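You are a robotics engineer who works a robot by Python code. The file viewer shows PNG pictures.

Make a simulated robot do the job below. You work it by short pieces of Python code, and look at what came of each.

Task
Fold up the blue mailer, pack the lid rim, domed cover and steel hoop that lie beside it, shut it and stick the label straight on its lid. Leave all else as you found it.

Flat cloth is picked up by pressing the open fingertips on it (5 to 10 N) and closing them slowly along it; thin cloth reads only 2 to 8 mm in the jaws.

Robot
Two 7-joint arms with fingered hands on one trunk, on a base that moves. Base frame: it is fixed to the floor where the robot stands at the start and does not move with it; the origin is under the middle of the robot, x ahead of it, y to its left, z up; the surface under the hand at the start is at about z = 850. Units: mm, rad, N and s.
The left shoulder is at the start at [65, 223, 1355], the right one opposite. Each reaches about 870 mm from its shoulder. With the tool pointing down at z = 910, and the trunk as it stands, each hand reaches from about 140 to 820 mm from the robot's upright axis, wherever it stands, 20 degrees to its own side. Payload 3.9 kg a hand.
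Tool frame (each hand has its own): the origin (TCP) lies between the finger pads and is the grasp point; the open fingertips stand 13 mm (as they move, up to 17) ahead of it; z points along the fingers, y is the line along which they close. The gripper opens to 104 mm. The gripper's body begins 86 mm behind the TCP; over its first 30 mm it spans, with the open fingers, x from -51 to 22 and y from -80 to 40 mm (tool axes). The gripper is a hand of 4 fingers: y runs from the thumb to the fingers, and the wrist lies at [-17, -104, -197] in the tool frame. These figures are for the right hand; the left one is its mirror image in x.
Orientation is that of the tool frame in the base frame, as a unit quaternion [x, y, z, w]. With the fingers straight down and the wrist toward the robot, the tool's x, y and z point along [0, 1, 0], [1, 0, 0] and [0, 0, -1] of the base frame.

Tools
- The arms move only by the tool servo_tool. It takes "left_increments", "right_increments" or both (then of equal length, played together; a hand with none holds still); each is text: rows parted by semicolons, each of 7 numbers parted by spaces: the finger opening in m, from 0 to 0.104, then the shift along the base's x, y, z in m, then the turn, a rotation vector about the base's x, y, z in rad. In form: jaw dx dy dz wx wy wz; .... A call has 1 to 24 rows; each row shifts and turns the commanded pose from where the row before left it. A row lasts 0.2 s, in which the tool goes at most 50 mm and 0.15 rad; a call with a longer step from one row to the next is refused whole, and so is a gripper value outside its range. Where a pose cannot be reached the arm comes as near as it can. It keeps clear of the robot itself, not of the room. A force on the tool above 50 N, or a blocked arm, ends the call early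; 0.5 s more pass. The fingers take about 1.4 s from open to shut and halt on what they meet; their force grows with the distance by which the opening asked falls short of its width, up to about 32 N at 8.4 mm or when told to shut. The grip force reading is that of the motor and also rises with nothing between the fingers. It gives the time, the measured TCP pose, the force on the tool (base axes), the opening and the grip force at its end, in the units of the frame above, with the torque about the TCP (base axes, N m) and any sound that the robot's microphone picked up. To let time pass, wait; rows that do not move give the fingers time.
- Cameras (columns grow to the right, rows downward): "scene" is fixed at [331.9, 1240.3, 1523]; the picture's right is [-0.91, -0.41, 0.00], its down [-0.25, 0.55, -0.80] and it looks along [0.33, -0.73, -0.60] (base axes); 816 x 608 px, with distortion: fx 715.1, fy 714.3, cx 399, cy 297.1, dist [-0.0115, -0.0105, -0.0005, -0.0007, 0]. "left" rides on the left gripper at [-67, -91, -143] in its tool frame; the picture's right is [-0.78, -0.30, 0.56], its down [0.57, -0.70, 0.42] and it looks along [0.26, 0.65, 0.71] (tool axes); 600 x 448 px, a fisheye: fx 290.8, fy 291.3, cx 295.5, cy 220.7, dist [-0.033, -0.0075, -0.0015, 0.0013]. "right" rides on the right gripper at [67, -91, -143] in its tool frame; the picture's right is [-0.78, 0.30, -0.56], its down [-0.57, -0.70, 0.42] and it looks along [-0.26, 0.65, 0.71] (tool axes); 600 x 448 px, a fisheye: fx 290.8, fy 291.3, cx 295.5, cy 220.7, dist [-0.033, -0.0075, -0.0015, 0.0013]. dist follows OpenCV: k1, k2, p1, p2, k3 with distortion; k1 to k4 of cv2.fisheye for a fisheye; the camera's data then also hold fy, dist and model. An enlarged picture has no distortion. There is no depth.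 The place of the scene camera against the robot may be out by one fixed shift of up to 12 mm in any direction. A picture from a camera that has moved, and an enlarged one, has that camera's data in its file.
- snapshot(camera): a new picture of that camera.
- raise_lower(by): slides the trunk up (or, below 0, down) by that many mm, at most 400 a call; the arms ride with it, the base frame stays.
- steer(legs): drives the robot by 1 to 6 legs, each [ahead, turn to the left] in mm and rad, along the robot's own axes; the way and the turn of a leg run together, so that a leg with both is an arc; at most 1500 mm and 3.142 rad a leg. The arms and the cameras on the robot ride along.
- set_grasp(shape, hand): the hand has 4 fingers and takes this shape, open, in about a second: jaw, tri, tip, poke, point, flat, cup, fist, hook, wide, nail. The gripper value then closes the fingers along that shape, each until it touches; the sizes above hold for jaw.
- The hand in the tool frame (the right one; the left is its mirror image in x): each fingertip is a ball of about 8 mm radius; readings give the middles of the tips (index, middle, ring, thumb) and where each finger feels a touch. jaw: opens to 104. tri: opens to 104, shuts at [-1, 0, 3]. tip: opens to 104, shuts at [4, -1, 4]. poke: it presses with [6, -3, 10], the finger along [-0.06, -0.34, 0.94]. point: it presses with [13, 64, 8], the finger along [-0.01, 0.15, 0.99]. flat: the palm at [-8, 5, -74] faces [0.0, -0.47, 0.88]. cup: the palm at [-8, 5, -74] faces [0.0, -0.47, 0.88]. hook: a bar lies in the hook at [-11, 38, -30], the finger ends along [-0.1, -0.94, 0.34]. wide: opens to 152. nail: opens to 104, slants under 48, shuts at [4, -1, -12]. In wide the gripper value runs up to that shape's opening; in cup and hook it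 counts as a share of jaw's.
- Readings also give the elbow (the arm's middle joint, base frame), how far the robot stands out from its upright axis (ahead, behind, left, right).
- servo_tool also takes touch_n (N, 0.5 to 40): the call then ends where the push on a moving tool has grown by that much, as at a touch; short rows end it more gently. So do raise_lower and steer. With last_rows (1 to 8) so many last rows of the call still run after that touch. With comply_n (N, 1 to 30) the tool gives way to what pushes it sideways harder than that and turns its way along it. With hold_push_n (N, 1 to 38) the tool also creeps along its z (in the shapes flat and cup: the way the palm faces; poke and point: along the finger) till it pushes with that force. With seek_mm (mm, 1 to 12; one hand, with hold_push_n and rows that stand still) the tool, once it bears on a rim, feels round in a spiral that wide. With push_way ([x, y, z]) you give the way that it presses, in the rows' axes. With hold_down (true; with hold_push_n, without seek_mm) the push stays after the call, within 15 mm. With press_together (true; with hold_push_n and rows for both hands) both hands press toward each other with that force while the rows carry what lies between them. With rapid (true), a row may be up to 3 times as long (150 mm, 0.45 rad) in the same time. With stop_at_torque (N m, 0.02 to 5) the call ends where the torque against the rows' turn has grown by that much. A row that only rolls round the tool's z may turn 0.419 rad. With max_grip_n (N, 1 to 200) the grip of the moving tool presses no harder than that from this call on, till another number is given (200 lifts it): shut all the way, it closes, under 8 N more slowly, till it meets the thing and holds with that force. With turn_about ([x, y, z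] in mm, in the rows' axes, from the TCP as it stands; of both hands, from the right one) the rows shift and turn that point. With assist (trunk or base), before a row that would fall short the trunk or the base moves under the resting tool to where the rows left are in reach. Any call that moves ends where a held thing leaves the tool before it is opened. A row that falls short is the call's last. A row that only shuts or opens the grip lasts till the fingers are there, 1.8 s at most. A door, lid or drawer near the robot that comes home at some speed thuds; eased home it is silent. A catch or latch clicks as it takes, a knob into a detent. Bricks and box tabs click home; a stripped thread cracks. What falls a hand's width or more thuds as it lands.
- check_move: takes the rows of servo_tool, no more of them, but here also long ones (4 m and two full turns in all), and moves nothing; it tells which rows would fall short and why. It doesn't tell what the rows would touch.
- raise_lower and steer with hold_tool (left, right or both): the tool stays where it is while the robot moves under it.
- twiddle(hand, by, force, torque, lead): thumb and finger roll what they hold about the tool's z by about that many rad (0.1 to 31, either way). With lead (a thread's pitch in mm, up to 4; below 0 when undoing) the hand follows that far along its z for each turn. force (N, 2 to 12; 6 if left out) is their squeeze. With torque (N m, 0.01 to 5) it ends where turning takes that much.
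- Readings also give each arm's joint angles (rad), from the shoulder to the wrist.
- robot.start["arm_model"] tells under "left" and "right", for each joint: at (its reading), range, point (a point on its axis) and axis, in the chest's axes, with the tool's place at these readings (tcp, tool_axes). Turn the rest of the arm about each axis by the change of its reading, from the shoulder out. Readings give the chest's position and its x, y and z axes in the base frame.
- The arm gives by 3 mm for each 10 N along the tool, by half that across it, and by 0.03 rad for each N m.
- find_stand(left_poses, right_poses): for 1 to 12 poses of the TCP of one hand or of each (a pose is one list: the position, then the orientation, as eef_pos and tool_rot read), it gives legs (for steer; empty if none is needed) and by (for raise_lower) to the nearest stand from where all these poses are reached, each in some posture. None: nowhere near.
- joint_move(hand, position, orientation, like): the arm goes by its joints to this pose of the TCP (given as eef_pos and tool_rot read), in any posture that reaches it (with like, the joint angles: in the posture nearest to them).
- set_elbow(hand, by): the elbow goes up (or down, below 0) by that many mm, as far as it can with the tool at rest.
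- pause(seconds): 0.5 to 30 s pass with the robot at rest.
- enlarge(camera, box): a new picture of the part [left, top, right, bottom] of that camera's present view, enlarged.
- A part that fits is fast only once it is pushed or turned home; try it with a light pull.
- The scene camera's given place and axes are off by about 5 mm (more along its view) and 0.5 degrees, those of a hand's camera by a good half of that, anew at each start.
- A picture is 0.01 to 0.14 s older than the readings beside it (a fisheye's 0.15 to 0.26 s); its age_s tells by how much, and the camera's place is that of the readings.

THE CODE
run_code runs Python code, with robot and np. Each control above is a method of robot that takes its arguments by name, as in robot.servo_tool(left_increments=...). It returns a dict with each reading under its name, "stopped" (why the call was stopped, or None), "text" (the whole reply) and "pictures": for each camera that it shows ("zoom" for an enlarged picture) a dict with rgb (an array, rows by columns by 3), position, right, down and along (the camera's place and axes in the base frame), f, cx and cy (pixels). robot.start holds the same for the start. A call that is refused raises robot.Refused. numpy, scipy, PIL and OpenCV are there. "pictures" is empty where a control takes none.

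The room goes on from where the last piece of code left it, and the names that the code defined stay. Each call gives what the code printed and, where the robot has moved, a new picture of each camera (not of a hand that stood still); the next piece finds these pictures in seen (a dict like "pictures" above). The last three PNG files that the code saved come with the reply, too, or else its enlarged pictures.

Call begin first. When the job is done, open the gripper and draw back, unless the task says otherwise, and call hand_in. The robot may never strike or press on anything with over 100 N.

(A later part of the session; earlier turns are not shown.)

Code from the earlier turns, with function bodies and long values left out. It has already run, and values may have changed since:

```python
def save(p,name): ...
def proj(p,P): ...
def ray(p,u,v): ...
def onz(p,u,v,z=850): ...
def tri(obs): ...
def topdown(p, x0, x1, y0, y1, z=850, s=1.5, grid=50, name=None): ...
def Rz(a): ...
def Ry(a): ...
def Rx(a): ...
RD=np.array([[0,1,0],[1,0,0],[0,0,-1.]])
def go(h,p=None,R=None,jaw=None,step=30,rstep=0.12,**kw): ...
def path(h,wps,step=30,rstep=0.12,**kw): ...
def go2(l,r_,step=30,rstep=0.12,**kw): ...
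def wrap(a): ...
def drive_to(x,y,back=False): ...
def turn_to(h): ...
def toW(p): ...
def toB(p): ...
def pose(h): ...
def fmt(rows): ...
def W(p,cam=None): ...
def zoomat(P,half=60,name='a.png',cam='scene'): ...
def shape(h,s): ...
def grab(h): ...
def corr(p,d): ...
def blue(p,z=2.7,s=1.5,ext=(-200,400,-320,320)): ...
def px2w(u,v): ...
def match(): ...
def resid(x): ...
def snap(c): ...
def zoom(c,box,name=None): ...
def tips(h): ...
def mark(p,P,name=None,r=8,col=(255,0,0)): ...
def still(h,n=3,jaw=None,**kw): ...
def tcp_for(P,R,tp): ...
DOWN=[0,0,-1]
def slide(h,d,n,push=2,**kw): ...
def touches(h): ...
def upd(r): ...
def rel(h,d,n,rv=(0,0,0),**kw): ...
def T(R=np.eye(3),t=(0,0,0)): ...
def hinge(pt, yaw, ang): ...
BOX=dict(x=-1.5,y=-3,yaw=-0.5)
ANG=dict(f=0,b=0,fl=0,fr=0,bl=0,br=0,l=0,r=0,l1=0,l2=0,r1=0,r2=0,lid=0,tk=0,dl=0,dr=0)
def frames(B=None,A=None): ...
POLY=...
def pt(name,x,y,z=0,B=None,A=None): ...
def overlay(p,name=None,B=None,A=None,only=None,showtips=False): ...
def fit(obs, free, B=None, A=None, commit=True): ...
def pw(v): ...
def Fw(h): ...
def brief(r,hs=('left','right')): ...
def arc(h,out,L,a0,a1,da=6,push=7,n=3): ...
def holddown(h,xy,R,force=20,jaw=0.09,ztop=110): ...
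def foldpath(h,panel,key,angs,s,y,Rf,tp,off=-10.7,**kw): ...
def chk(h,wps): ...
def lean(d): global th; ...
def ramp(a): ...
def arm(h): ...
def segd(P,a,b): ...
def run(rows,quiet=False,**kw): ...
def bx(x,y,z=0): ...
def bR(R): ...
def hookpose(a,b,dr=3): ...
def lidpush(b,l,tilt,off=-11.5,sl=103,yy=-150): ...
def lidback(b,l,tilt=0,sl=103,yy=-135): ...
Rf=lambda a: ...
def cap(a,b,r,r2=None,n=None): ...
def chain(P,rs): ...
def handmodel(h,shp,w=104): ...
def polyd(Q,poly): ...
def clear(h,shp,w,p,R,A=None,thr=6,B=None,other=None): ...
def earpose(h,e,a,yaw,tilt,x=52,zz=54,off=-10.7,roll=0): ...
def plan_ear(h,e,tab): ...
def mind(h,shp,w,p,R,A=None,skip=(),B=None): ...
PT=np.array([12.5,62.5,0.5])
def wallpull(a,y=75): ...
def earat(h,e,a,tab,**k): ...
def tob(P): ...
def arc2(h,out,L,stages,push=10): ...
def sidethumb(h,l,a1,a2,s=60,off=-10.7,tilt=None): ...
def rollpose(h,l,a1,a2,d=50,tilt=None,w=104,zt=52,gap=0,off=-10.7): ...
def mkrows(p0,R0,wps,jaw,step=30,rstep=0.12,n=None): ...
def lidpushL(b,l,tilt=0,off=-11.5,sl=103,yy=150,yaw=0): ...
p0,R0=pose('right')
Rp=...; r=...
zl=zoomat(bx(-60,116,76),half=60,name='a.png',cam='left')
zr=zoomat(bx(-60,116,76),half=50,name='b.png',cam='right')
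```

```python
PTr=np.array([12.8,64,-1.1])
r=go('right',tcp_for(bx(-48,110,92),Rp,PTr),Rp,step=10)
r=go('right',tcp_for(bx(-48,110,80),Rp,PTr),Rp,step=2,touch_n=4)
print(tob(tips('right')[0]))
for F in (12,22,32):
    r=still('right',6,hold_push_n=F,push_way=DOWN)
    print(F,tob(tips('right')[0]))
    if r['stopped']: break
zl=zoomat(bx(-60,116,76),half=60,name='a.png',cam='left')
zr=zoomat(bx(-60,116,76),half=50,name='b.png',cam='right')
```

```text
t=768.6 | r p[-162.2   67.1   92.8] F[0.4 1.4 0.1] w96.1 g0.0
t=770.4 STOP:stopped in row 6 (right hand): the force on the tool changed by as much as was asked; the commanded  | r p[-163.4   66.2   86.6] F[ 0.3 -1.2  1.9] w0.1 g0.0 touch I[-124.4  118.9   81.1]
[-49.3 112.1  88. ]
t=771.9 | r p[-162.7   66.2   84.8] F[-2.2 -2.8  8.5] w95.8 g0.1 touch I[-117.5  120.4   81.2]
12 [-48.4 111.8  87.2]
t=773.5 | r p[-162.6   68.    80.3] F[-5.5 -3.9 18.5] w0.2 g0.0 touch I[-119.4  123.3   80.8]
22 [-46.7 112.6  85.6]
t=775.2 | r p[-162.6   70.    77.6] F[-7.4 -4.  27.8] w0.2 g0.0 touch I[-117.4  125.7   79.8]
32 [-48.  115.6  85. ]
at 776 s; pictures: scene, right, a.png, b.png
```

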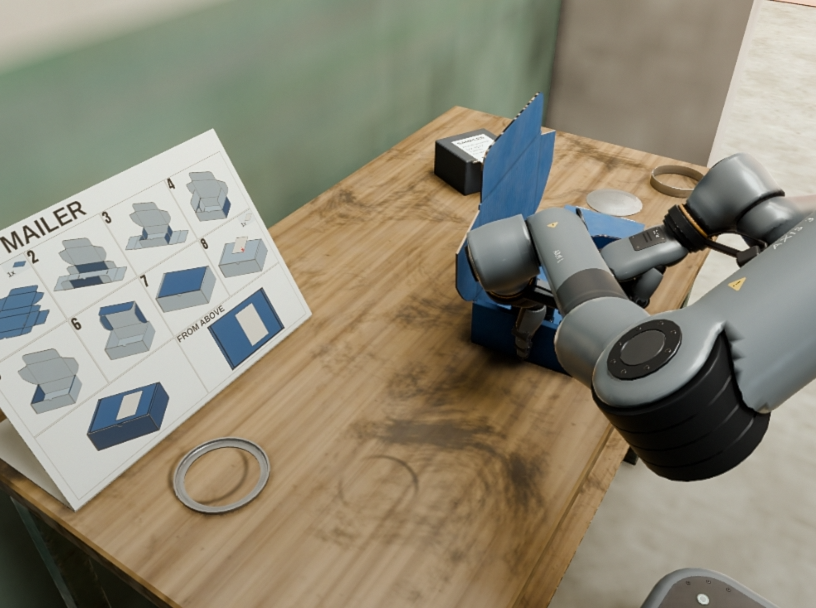

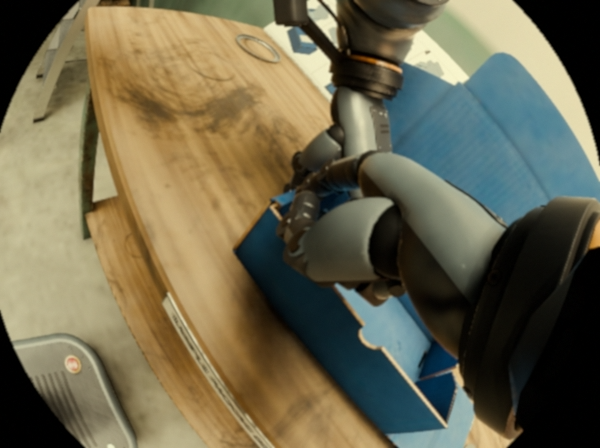

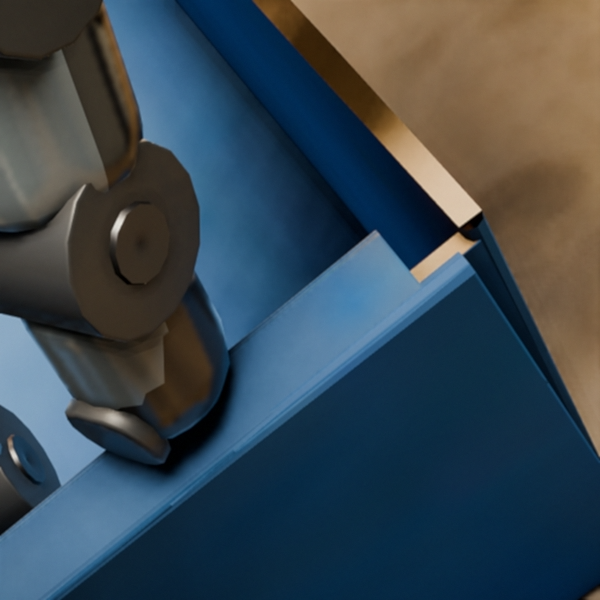

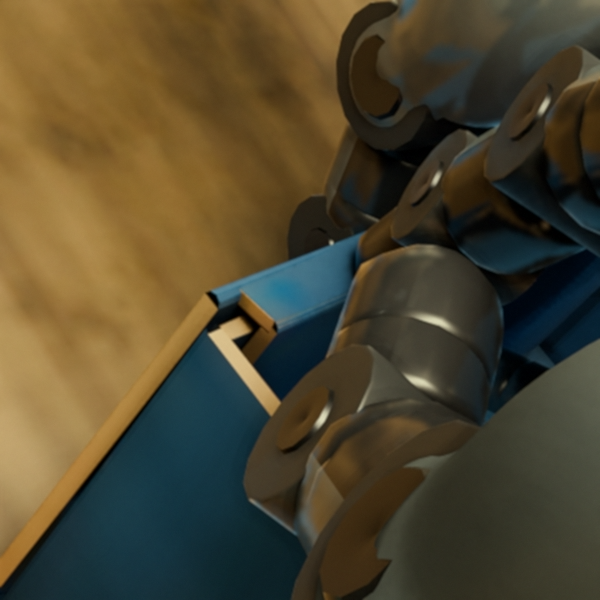

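```python
for a,b in (((375,231),(277,327)),((421,281),(241,293)),((474,268),(207,292)),((483,208),(211,331))):
    X,e=tri([(zl,*a),(zr,*b)]); print(X,tob(X),e)
r=upd(robot.pause(seconds=0.5)); brief(r)
z=zoomat(bx(0,0,40),half=130,name='a.png',cam='scene')
print(tob(tips('left')[0]),tob(tips('left')[3]))
```

```text
[-145.2  117.2   77.9] [-69.9 114.8  77.9] [1.1397838431335254, 1.139783843133462]
[-146.8  123.4   76.4] [-70.4 121.2  76.4] [1.2540691490898868, 1.254069149089851]
[-151.2  124.4   75.6] [-74.5 123.1  75.6] [1.1818411605439232, 1.1818411605439216]
[-153.8  119.    75.7] [-78.  118.2  75.7] [1.3942936819098732, 1.3942936819098686]
t=776.1 | l p[-78.3 134.   24.1] F[4.4 3.4 0.2] w8.5 g22.1 touch I[-84.9 126.7  20.6] M[-65.9 131.2  19.8] R[-48.6 136.   24.1] T[-78.9 138.6  23. ] | r p[-162.3   69.8   77.7] F[-6.4 -4.1 30.1] w0.2 g0.0 touch I[-118.2  124.4   79.5]
[ -8.8 107.9  20.7] [  0.8 129.4  22.5]
at 776 s; pictures: scene, a.png
```

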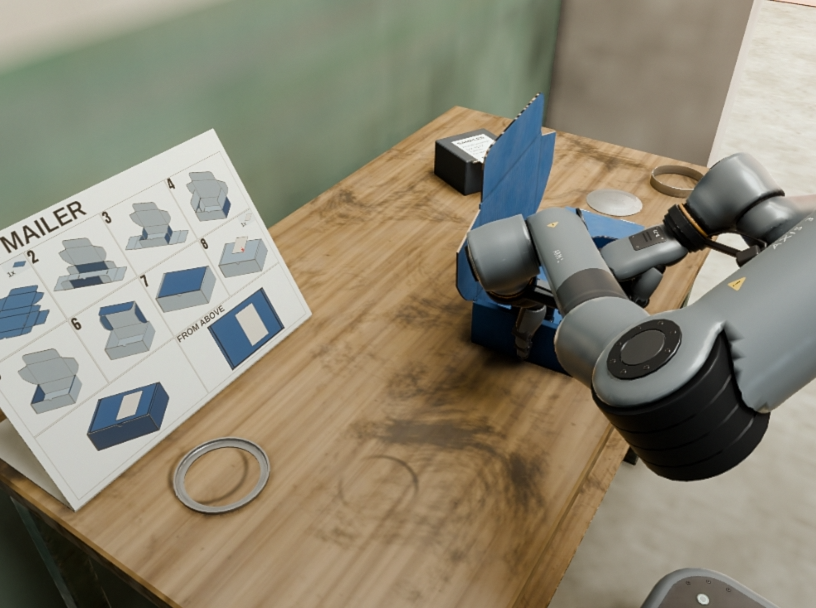

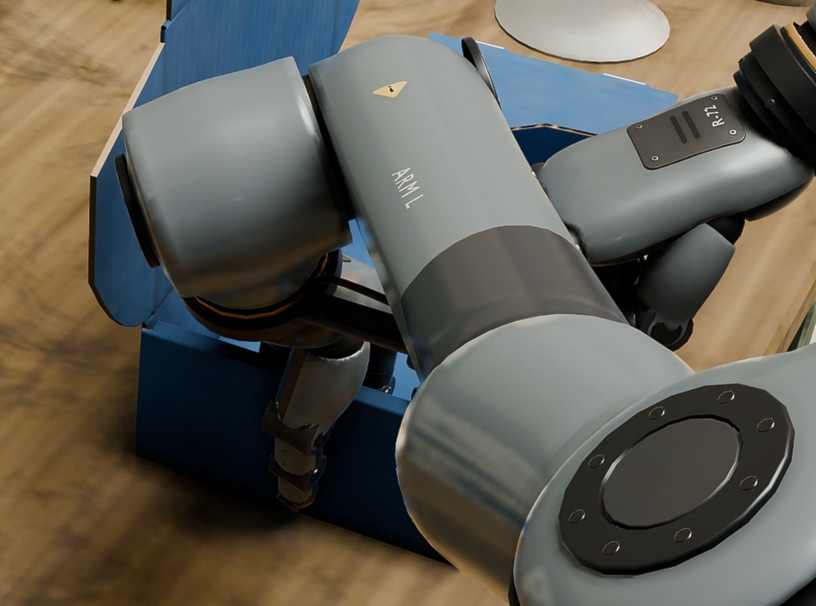

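```python
d=bR(np.eye(3))@np.array([-3,-7,0])
r=slide('right',d,7,push=32)
print(tob(tips('right')[0]))
zl=zoomat(bx(-60,116,76),half=60,name='a.png',cam='left')
zr=zoomat(bx(-60,116,76),half=50,name='b.png',cam='right')
```

```text
t=778.0 | r p[-163.8   63.6   76.3] F[-4.1 -0.6 29. ] w0.2 g0.1 touch I[-118.   120.8   78.8]
[-48.3 110.5  83.9]
at 778 s; pictures: scene, right, a.png, b.png
```

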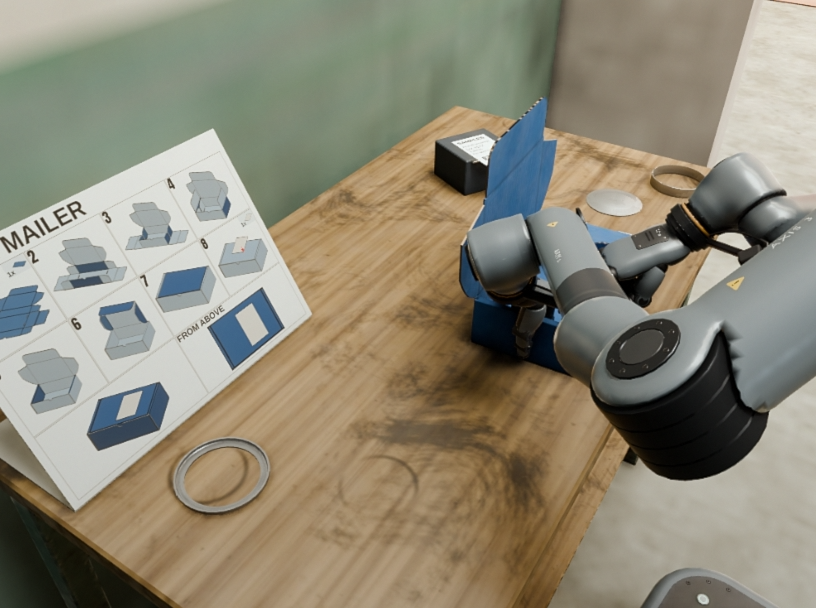

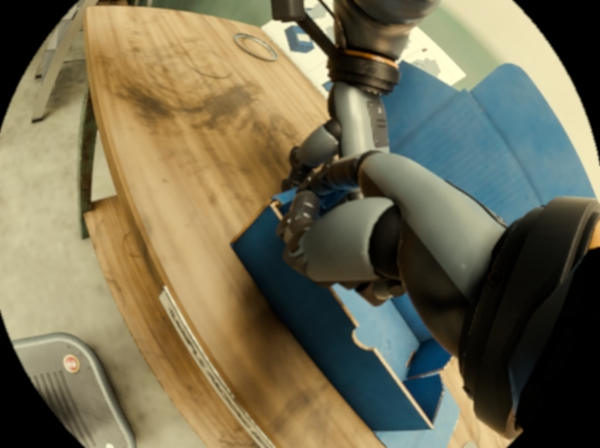

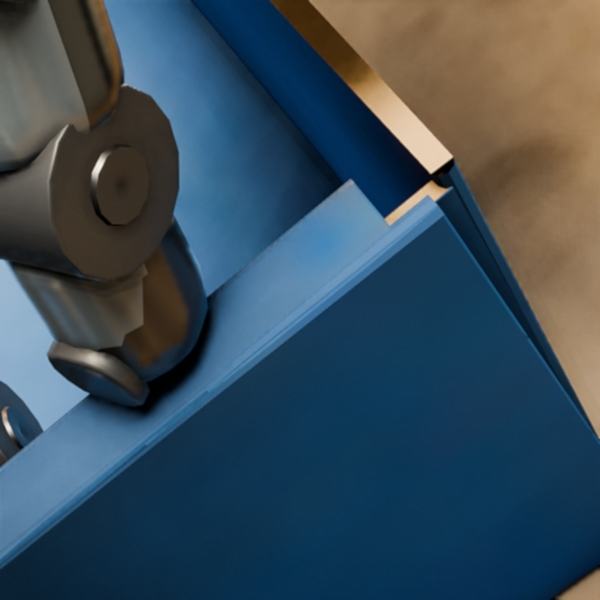

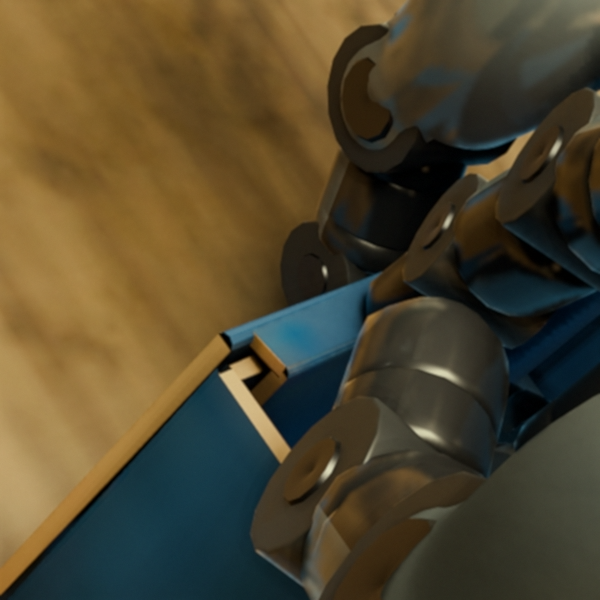

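```python
for a,b in (((351,180),(288,375)),((390,224),(253,335)),((443,212),(222,334)),((454,158),(220,374))):
    X,e=tri([(zl,*a),(zr,*b)]); print(X,tob(X),e)
r=still('right',3,hold_push_n=34,push_way=DOWN,hold_down=True)
r=still('left',4,jaw=0.012)
r=still('left',4,jaw=0.018)
r=still('left',4,jaw=0.028)
print([tob(t) for t in tips('left')],tob(tips('right')[0]))
zl=zoomat(bx(-60,116,76),half=60,name='a.png',cam='left')
zr=zoomat(bx(-60,116,76),half=50,name='b.png',cam='right')
```

```text
[-145.5  110.4   76.7] [-71.4 108.2  76.7] [0.008665592610533093, 0.008665592610509306]
[-147.1  116.9   76.1] [-71.8 114.9  76.1] [0.0739424506757927, 0.07394245067581301]
[-151.4  117.9   75.3] [-75.8 116.6  75.3] [0.14282636804127571, 0.14282636804121288]
[-154.1  112.7   74.9] [-79.5 112.   74.9] [0.10305681659386094, 0.10305681659384644]
t=779.0 | r p[-162.6   65.3   76.4] F[-2.9 -1.4 32.7] w0.2 g0.1 touch I[-118.5  119.6   79.7] | right_hold=34
t=781.0 | l p[-79.4 134.1  25.4] F[ 0.9  0.1 -1.4] w13.0 g0.1 touch I[-85.9 126.3  22.4] M[-67.6 130.6  21.6] T[-79.7 136.8  24.7] | right_hold=34
t=782.3 | l p[-79.1 134.2  25.6] F[-0.2 -0.   0. ] w18.9 g0.0 | right_hold=34
t=783.5 | l p[-79.  134.4  25.6] F[-0.  -0.2  0.1] w27.8 g0.0 | right_hold=34
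[array([-10.4,  97.8,  20.6]), array([ 8.8, 97.7, 20.5]), array([29.4, 97.3, 24.3]), array([ -1.1, 141.6,  23.9])] [-48.9 109.1  82.9]
at 784 s; pictures: scene, left, a.png, b.png
```

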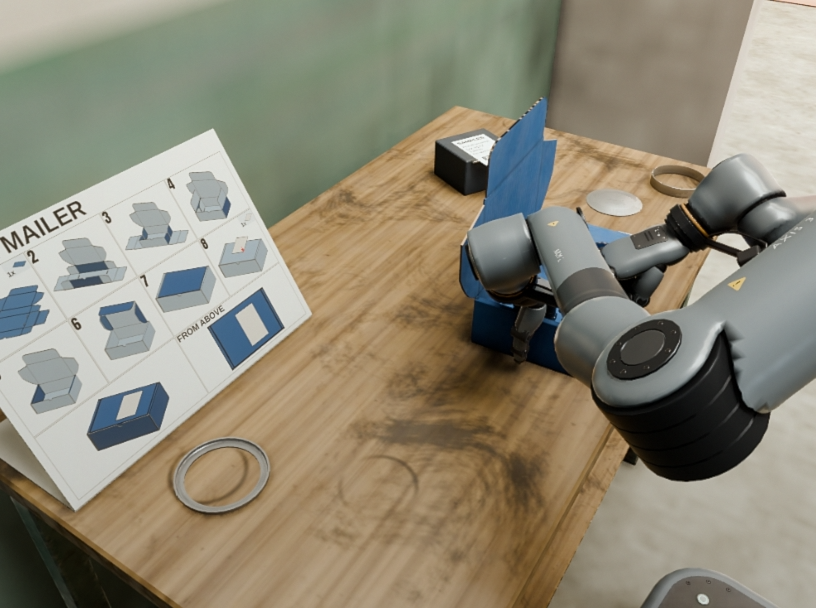

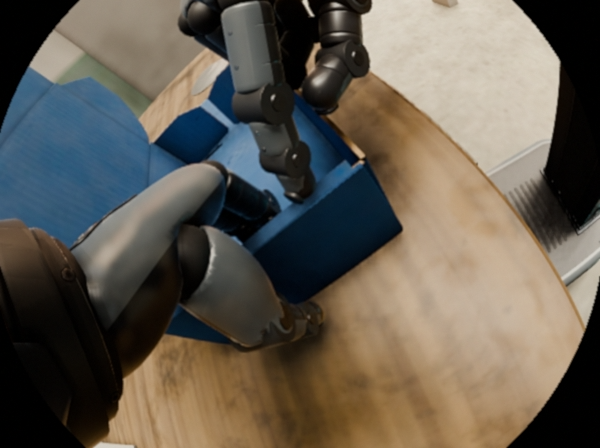

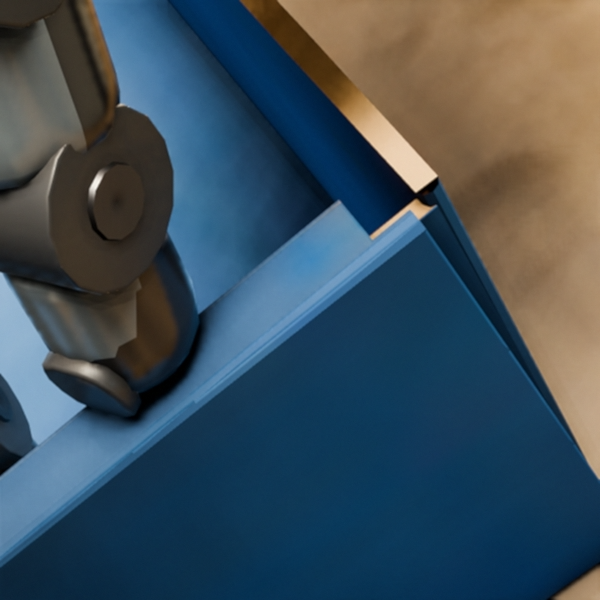

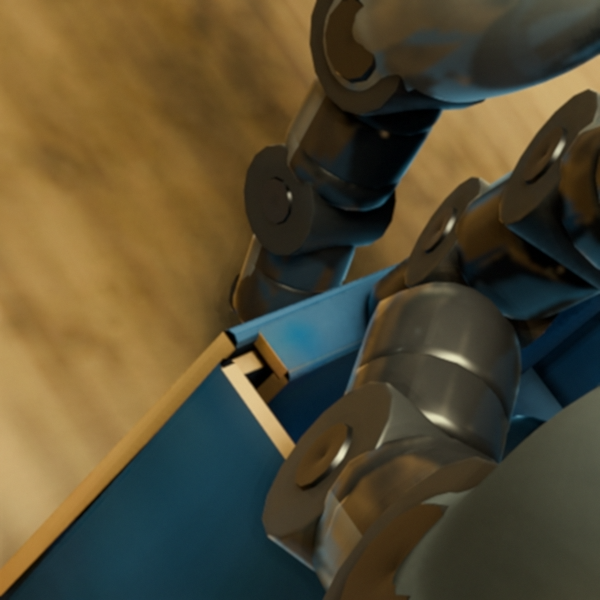

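```python
r=rel('right',[0,0,8],4)
r=rel('right',[0,0,10],2)
r=rel('right',[0,0,25],2)
r=still('left',2)
r=go('right',bx(-60,-30,150),bR(Rz(50)@RD))
z=zoomat(bx(-38,113,3),half=45,name='a.png',cam='right')
zl=zoomat(bx(-60,116,76),half=60,name='b.png',cam='left')
```

```text
t=784.5 | r p[-162.    65.2   78. ] F[ 3.8  6.3 24.6] w0.0 g0.1 touch I[-120.9  120.8   77.8]
t=785.3 | r p[-164.7   58.    71.5] F[-0.5 -0.6  0.9] w96.1 g0.1
t=786.1 | r p[-164.2   59.2   97.1] F[-0.8 -0.7  0.5] w96.1 g0.0
t=787.3 | l p[-79.1 133.7  25.3] F[-0.2  0.   0. ] w27.8 g0.0
t=789.1 | r p[-107.5  -23.8  148.2] F[-0.2  0.4  0.2] w96.1 g0.0
at 789 s; pictures: scene, right, a.png, b.png
```

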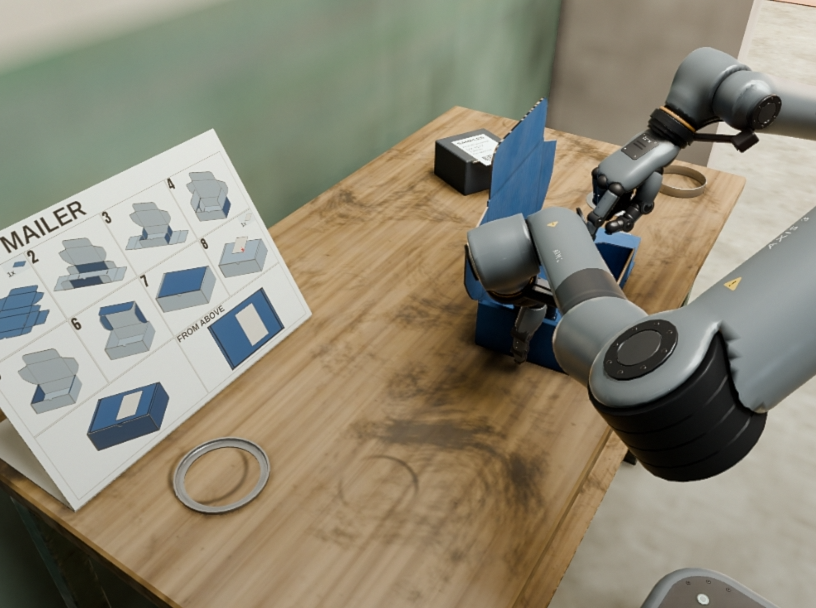

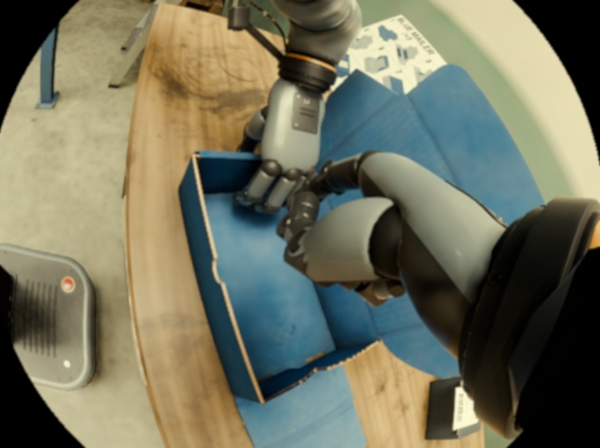

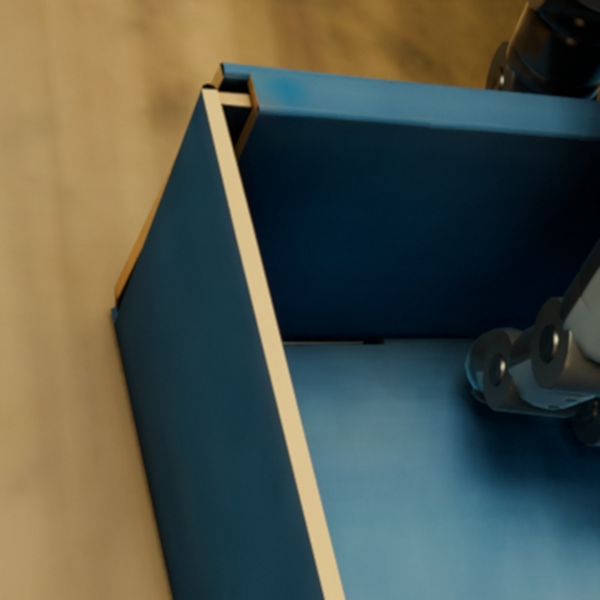

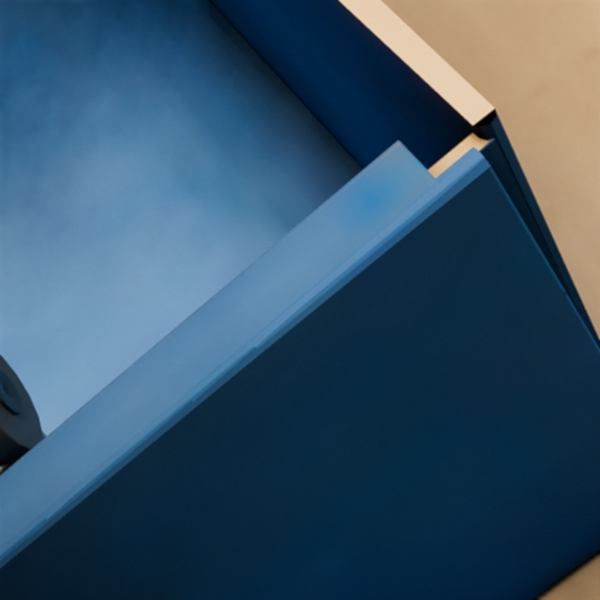

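```python
p0,R0=pose('left')
r=go('left',p0+[0,0,90],R0,jaw=0.03)
r=go('left',bx(-40,230,150),bR(Rz(-60)@RD))
shape('right','jaw')
r=go('right',bx(0,-50,120),bR(Rz(70)@RD),jaw=0.0)
z=zoomat(bx(-38,113,3),half=30,name='a.png',cam='right')
z2=zoomat(bx(42,113,3),half=30,name='b.png',cam='right')
zs=zoomat(bx(0,0,40),half=130,name='c.png',cam='scene')
print(r['text'])
```

```text
t=790.2 | l p[-77.9 134.1 115.6] F[0.4 0.1 0.1] w30.3 g0.0
t=791.7 | l p[-140.2  236.   150.3] F[ 0.2 -0.9  0.2] w30.3 g0.1
right jaw [[11.8, 57.6, 3.2], [-11.4, 50.7, 5.2], [-33.3, 51.4, 2.0], [1.0, -55.2, 3.4]] 90.5 None
t=793.9 | r p[-46.7 -32.3 121.9] F[-0.5  0.  -0.8] w52.5 g0.1
t: 793.9
left_eef_pos: [459.0, 588.8, 999.3]
left_tool_rot: [0.979, 0.206, 0.0, 0.002]
left_wrist_force: [-0.2, -0.2, 0.3]
left_wrist_torque: [-0.01, 0.0, 0.0]
left_grip_width: 30.3
left_finger_force: 0.1
left_shape: jaw
left_fingertips: [[-8.9, 22.8, 3.6], [10.6, 21.9, 4.0], [30.6, 23.0, 0.0], [-0.1, -22.3, 2.4]]
left_joint angles: [-0.258, 1.58, -0.325, 2.421, 1.138, -0.543, -0.009]
left_elbow: [221.6, 938.7, 1332.5]
right_eef_pos: [467.9, 304.8, 971.9]
right_tool_rot: [0.226, 0.974, 0.002, 0.0]
right_wrist_force: [-0.5, 0.2, -0.8]
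right_wrist_torque: [0.0, -0.01, -0.04]
right_grip_width: 52.5
right_finger_force: 0.1
right_shape: jaw
right_fingertips: [[9.5, 33.3, 4.7], [-10.8, 35.7, 4.1], [-33.1, 38.9, 1.6], [0.1, -33.2, 2.6]]
right_joint angles: [0.503, 0.674, -0.785, 1.929, 1.115, -1.134, -0.454]
right_elbow: [119.3, 45.3, 1152.1]
right joints allow a turn about the tool's z of: [2.269, -2.967]
trunk travel left (down, up): [-797.0, 143.0]
robot x, y, heading: [8.7, 470.0, -0.293]
stands out: [542.0, 236.0, 582.0, 449.0]
chest position: [8.9, 470.0, 1344.5]
chest axes: [[0.9567, -0.291, 0.0001], [0.291, 0.9567, -0.0001], [-0.0001, 0.0001, 1.0]]
at 795 s; pictures: scene, right, left, a.png, b.png, c.png
```

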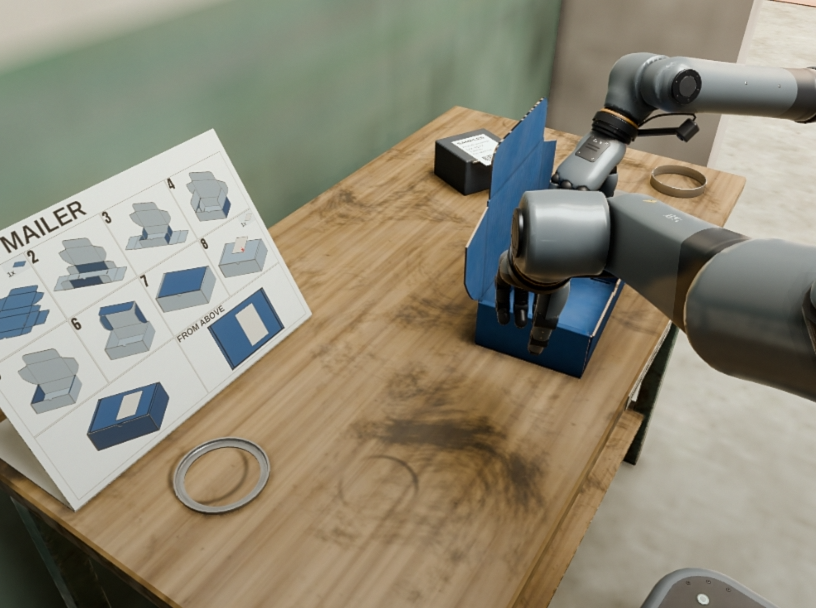

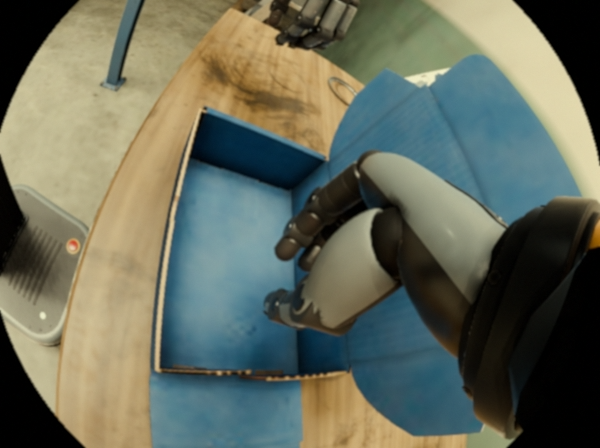

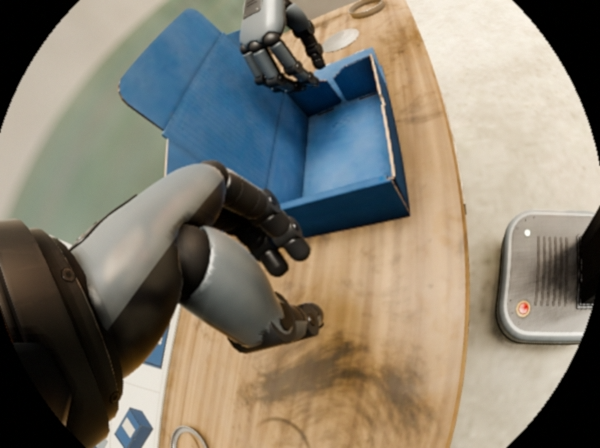

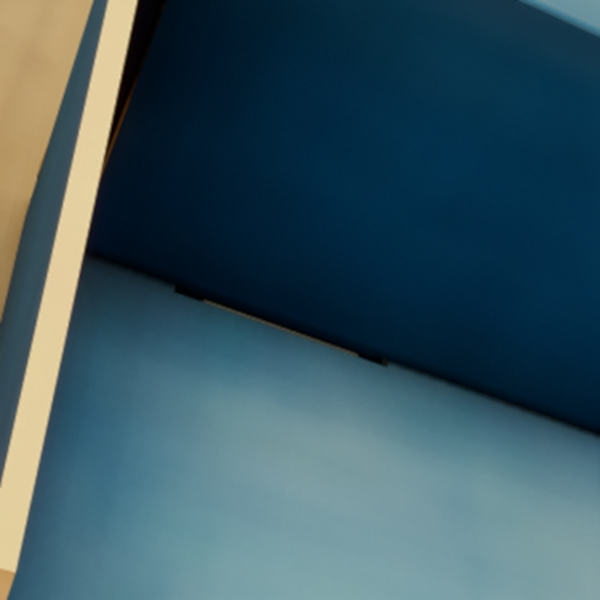

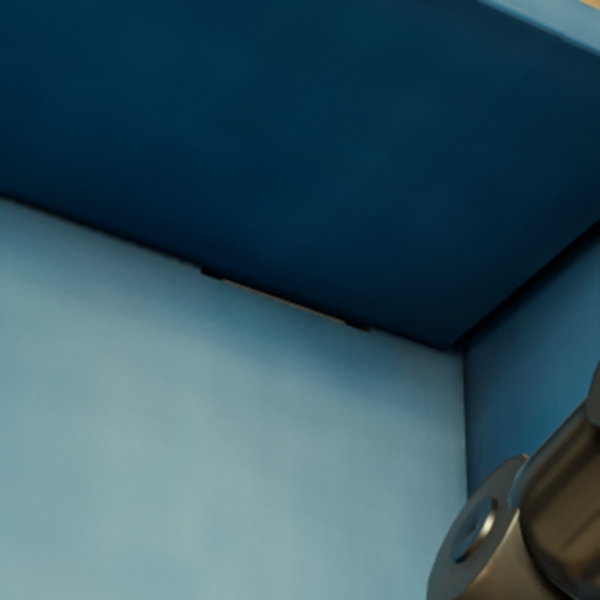

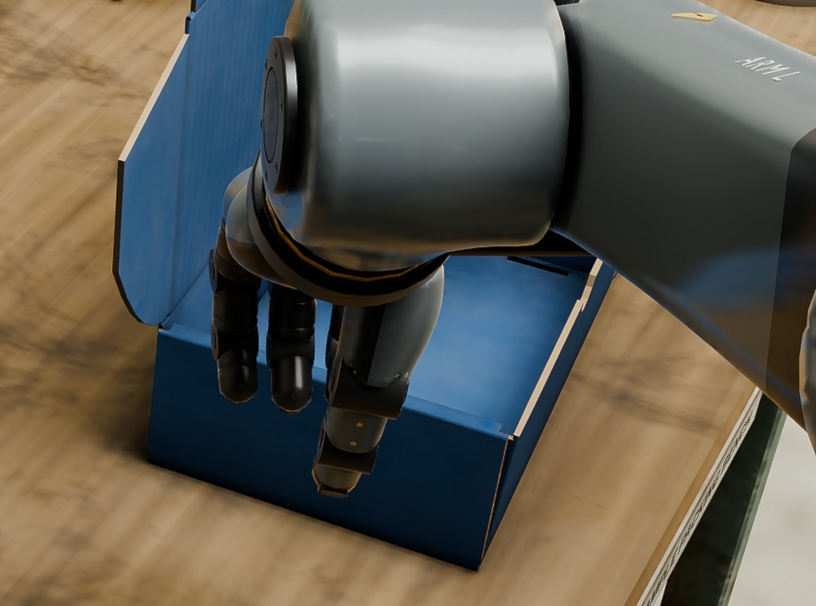

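```python
print(ANG,BOX); print(POLY)
pr=snap('right'); overlay(pr,'a.png')
z=zoomat(bx(0,-118,50),half=125,name=None,cam='right'); overlay(z,'b.png',only=['base','f','b','fr','br','r']); save(z,'c.png')
```

```text
{'f': 88, 'b': 88.5, 'fl': 90, 'fr': 90, 'bl': 92, 'br': np.float64(90.00354451199885), 'l': 90, 'r': 0, 'l1': 90, 'l2': 90, 'r1': 0, 'r2': 0, 'lid': 2, 'tk': 0, 'dl': 0, 'dr': 4} {'x': np.float64(-55.22248580744651), 'y': np.float64(17.314161582899022), 'yaw': np.float64(10.682647434755756)}
{'base': [(-76, -120), (76, -120), (76, 120), (-76, 120)], 'f': [(0, -117), (75, -117), (75, -10), (66, -5), (66, 5), (75, 10), (75, 117), (0, 117)], 'b': [(0, -117), (76.5, -117), (76.5, 117), (0, 117)], 'fl': array([[ 0. ,  3. ],
       [68. ,  3. ],
       [70.5,  6. ],
       [70.5, 57. ],
       [45. , 70. ],
       [ 0. , 73. ]]), 'br': array([[ 0. ,  3. ],
       [68. ,  3. ],
       [70.5,  6. ],
       [70.5, 57. ],
       [45. , 70. ],
       [ 0. , 73. ]]), 'fr': array([[  0. ,  -3. ],
       [ 68. ,  -3. ],
       [ 70.5,  -6. ],
       [ 70.5, -57. ],
       [ 45. , -70. ],
       [  0. , -73. ]]), 'bl': array([[  0. ,  -3. ],
       [ 68. ,  -3. ],
       [ 70.5,  -6. ],
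       [ 70.5, -57. ],
       [ 45. , -70. ],
       [  0. , -73. ]]), 'lid': [(0, -109), (148, -109), (148, 109), (0, 109)], 'tk': [(0, -104.5), (52, -104.5), (65, -98), (70, -86), (70, 86), (65, 98), (52, 104.5), (0, 104.5)], 'dl': array([[   0,   -1],
       [  15,   -5],
       [  30,  -14],
       [  48,  -35],
       [  66,  -64],
       [  66, -117],
       [   0, -141]]), 'dr': array([[  0,   1],
       [ 15,   5],
       [ 30,  14],
       [ 48,  35],
       [ 66,  64],
       [ 66, 117],
       [  0, 141]]), 'l': [(0, -77), (73, -77), (73, 77), (0, 77)], 'l1': [(0, -74), (8.5, -74), (8.5, 74), (0, 74)], 'l2': [(0, -74), (73, -71), (73, 71), (0, 74)], 'r': [(0, -77), (73, -77), (73, 77), (0, 77)], 'r1': [(0, -74), (8.5, -74), (8.5, 74), (0, 74)], 'r2': [(0, -74), (73, -71), (73, 71), (0, 74)]}
at 796 s; pictures: a.png, b.png, c.png
```

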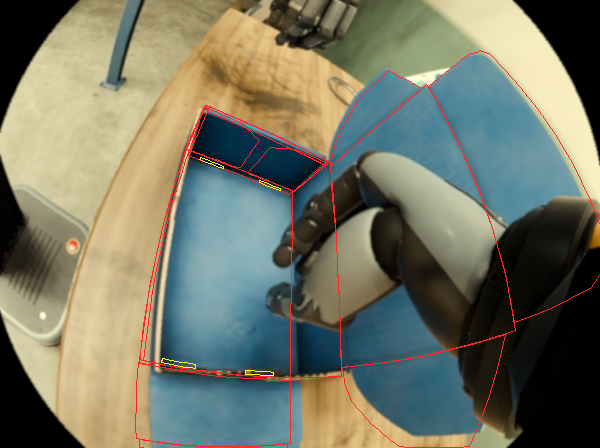

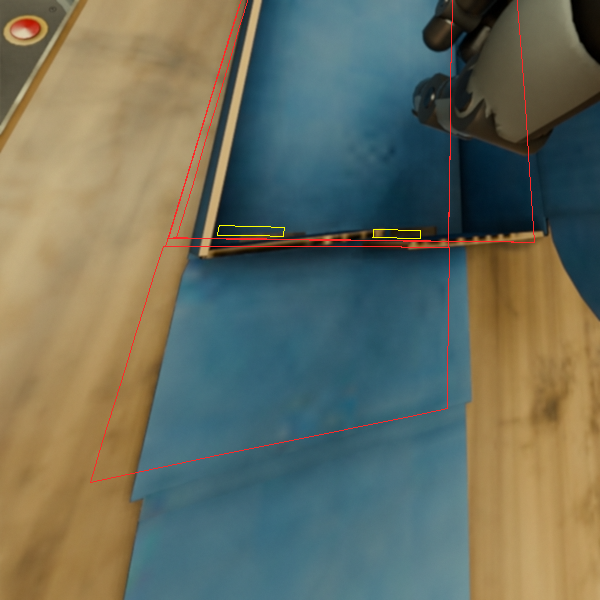

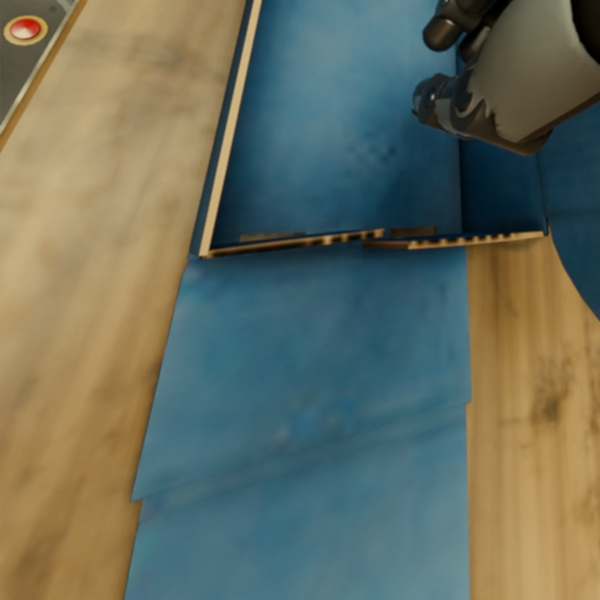

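```python
obs=[(z,(131,499),'r',(73,-77)),(z,(471,401),'r',(73,77)),(zs,(476,570),'base',(-77,121,-2.7)),(zs,(149,461),'base',(77,121,-2.7))]
print(tob(onz(z,131,499,2.7)),tob(onz(z,471,401,2.7)))
F=frames(); print(tob(pt('r',73,-77)),tob(pt('r',73,77)))
fit(obs,['x','y','yaw'])
overlay(z,'b.png',only=['base','f','b','fr','br','r']); overlay(zs,'a.png')
zl=zoomat(bx(0,-118,50),half=70,name=None,cam='left'); overlay(zl,'c.png',only=['base','f','b','fr','br','r'])
```

```text
[ -62.2 -199.9    2.7] [  92.6 -191.9    2.7]
[ -77.  -193.     2.7] [  77.  -193.     2.7]
{'x': np.float64(-50.7), 'y': np.float64(15.1), 'yaw': np.float64(13.9)} res [0.3 0.7 0.4 0.3]
at 796 s; pictures: b.png, a.png, c.png
```

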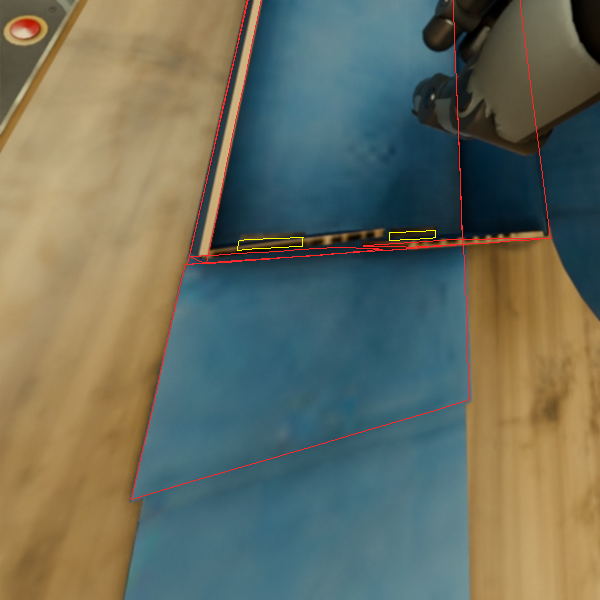

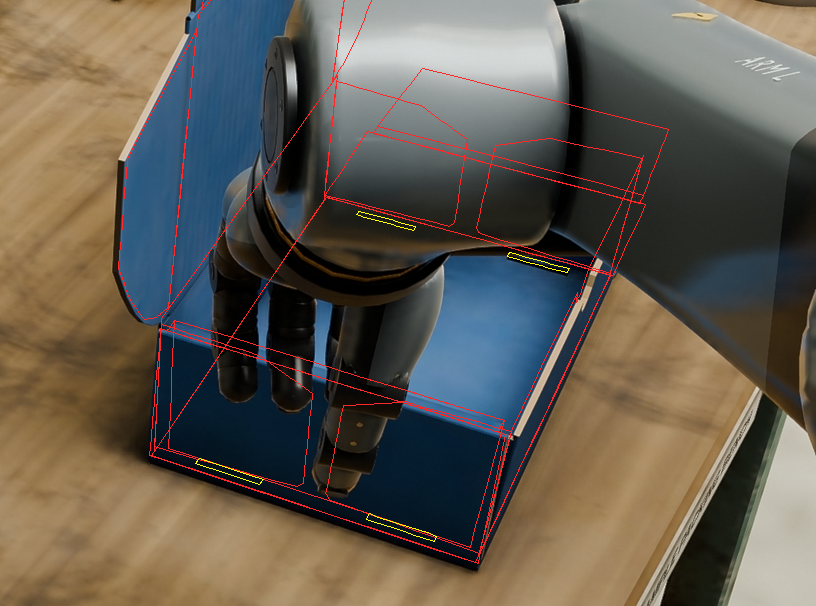

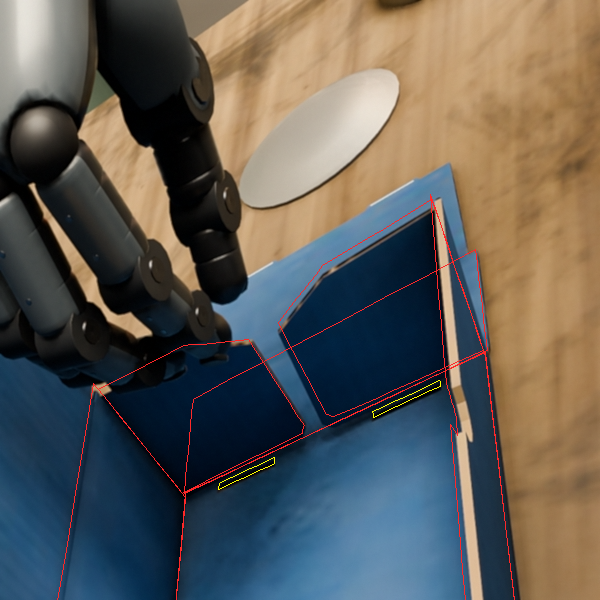

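```python
r=go('right',bx(-40,-200,160),bR(Rz(70)@RD),jaw=0.06,quiet=True)
RL=bR(Rz(-90)@RD)
print(clear('left','jaw',40,bx(-10,116,50),RL))
r=go('left',bx(-10,116,120),RL,jaw=0.04,quiet=True)
r=go('left',bx(-10,116,45),RL,step=15)
r=still('left',3,jaw=0.0,max_grip_n=15)
def movebox(h,x,y,yaw,n=10,lift=0):
    p0,R0=pose(h); B0=dict(BOX); c0=np.array([B0['x'],B0['y'],0]); wps=[]
    for t in np.linspace(0,1,n+1)[1:]:
        Rr=Rz((yaw-B0['yaw'])*t); c=c0+t*(np.array([x,y,0])-c0)
        wps.append((c+Rr@(p0-c0)+[0,0,lift],Rr@R0,None))
    r=path(h,wps); BOX.update(x=x,y=y,yaw=yaw); return r
if not r['stopped']:
    r=movebox('left',-50,55,5)
    r=still('left',4,jaw=0.035)
    p0,R0=pose('left'); r=go('left',p0+[0,0,75],R0)
pr=snap('right'); overlay(pr,'a.png')
```

```text
t=800.9 | l p[-86.4 124.   45.6] F[1.  0.3 0.5] w40.3 g0.0
t=803.1 | l p[-86.7 123.9  45.5] F[ 0.  -0.1  0.2] w5.2 g15.0 touch I[-93.2 122.3  41.6] M[-76.3 125.9  42.1] R[-57.8 131.4  46.1] T[-88.9 132.3  43.9]
t=805.6 | l p[-68.5 169.9  45.1] F[0.1 0.  0.8] w3.6 g14.6 touch I[-76.4 167.5  41.3] M[-57.9 171.2  41.6] R[-40.2 174.8  45.1] T[-69.5 178.2  42.4]
t=807.5 | l p[-68.2 169.4  45.3] F[-0.   0.1  0.1] w34.4 g0.1
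t=808.6 | l p[-69.3 170.4 120.3] F[-0.2  0.4  0.1] w34.4 g0.2
at 809 s; pictures: scene, right, left, a.png
```

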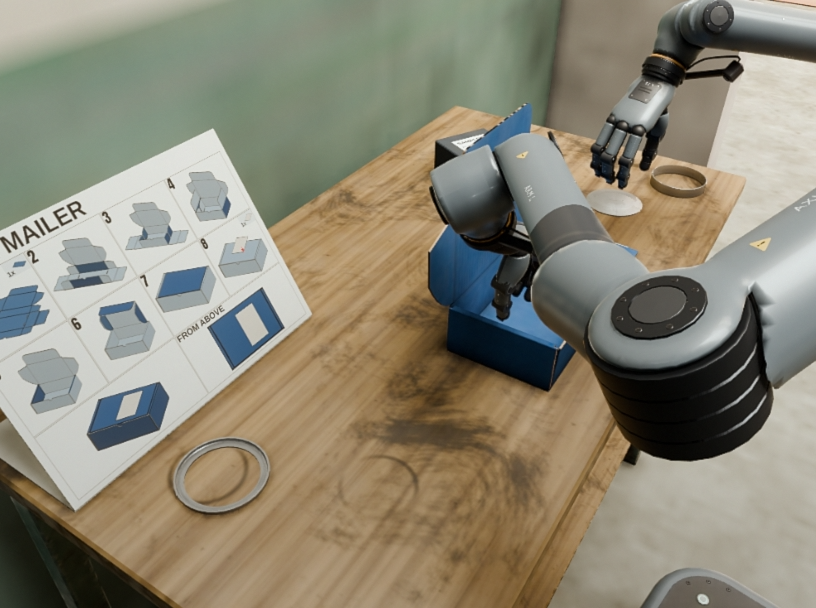

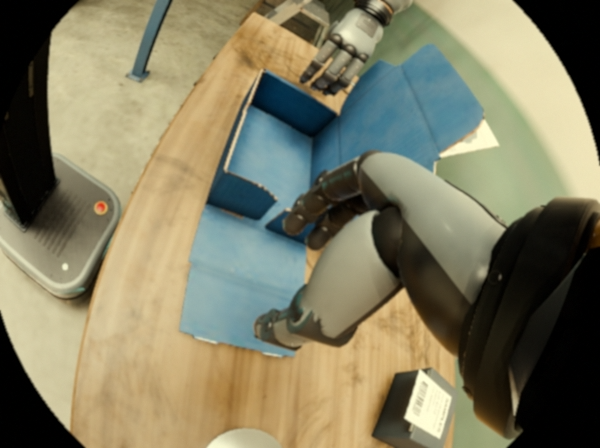

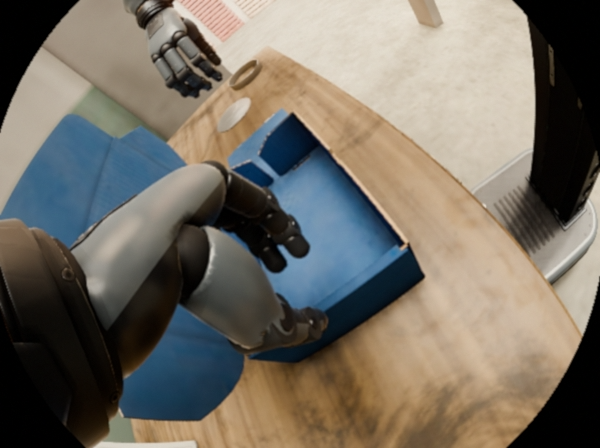

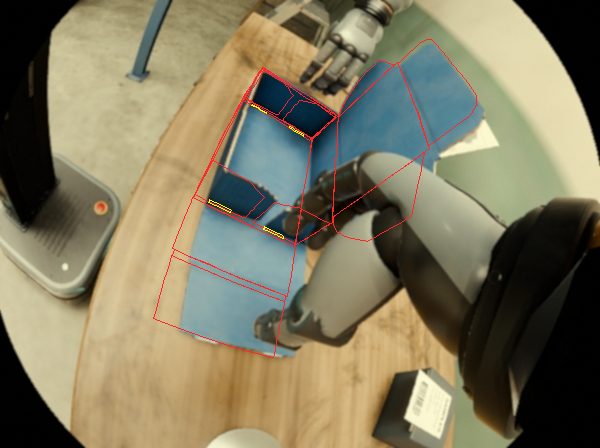

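```python
z=zoomat(bx(10,-170,20),half=125,name='a.png',cam='right')
zs=zoomat(bx(0,100,40),half=100,name='b.png',cam='scene')
```

```text
at 809 s; pictures: a.png, b.png
```

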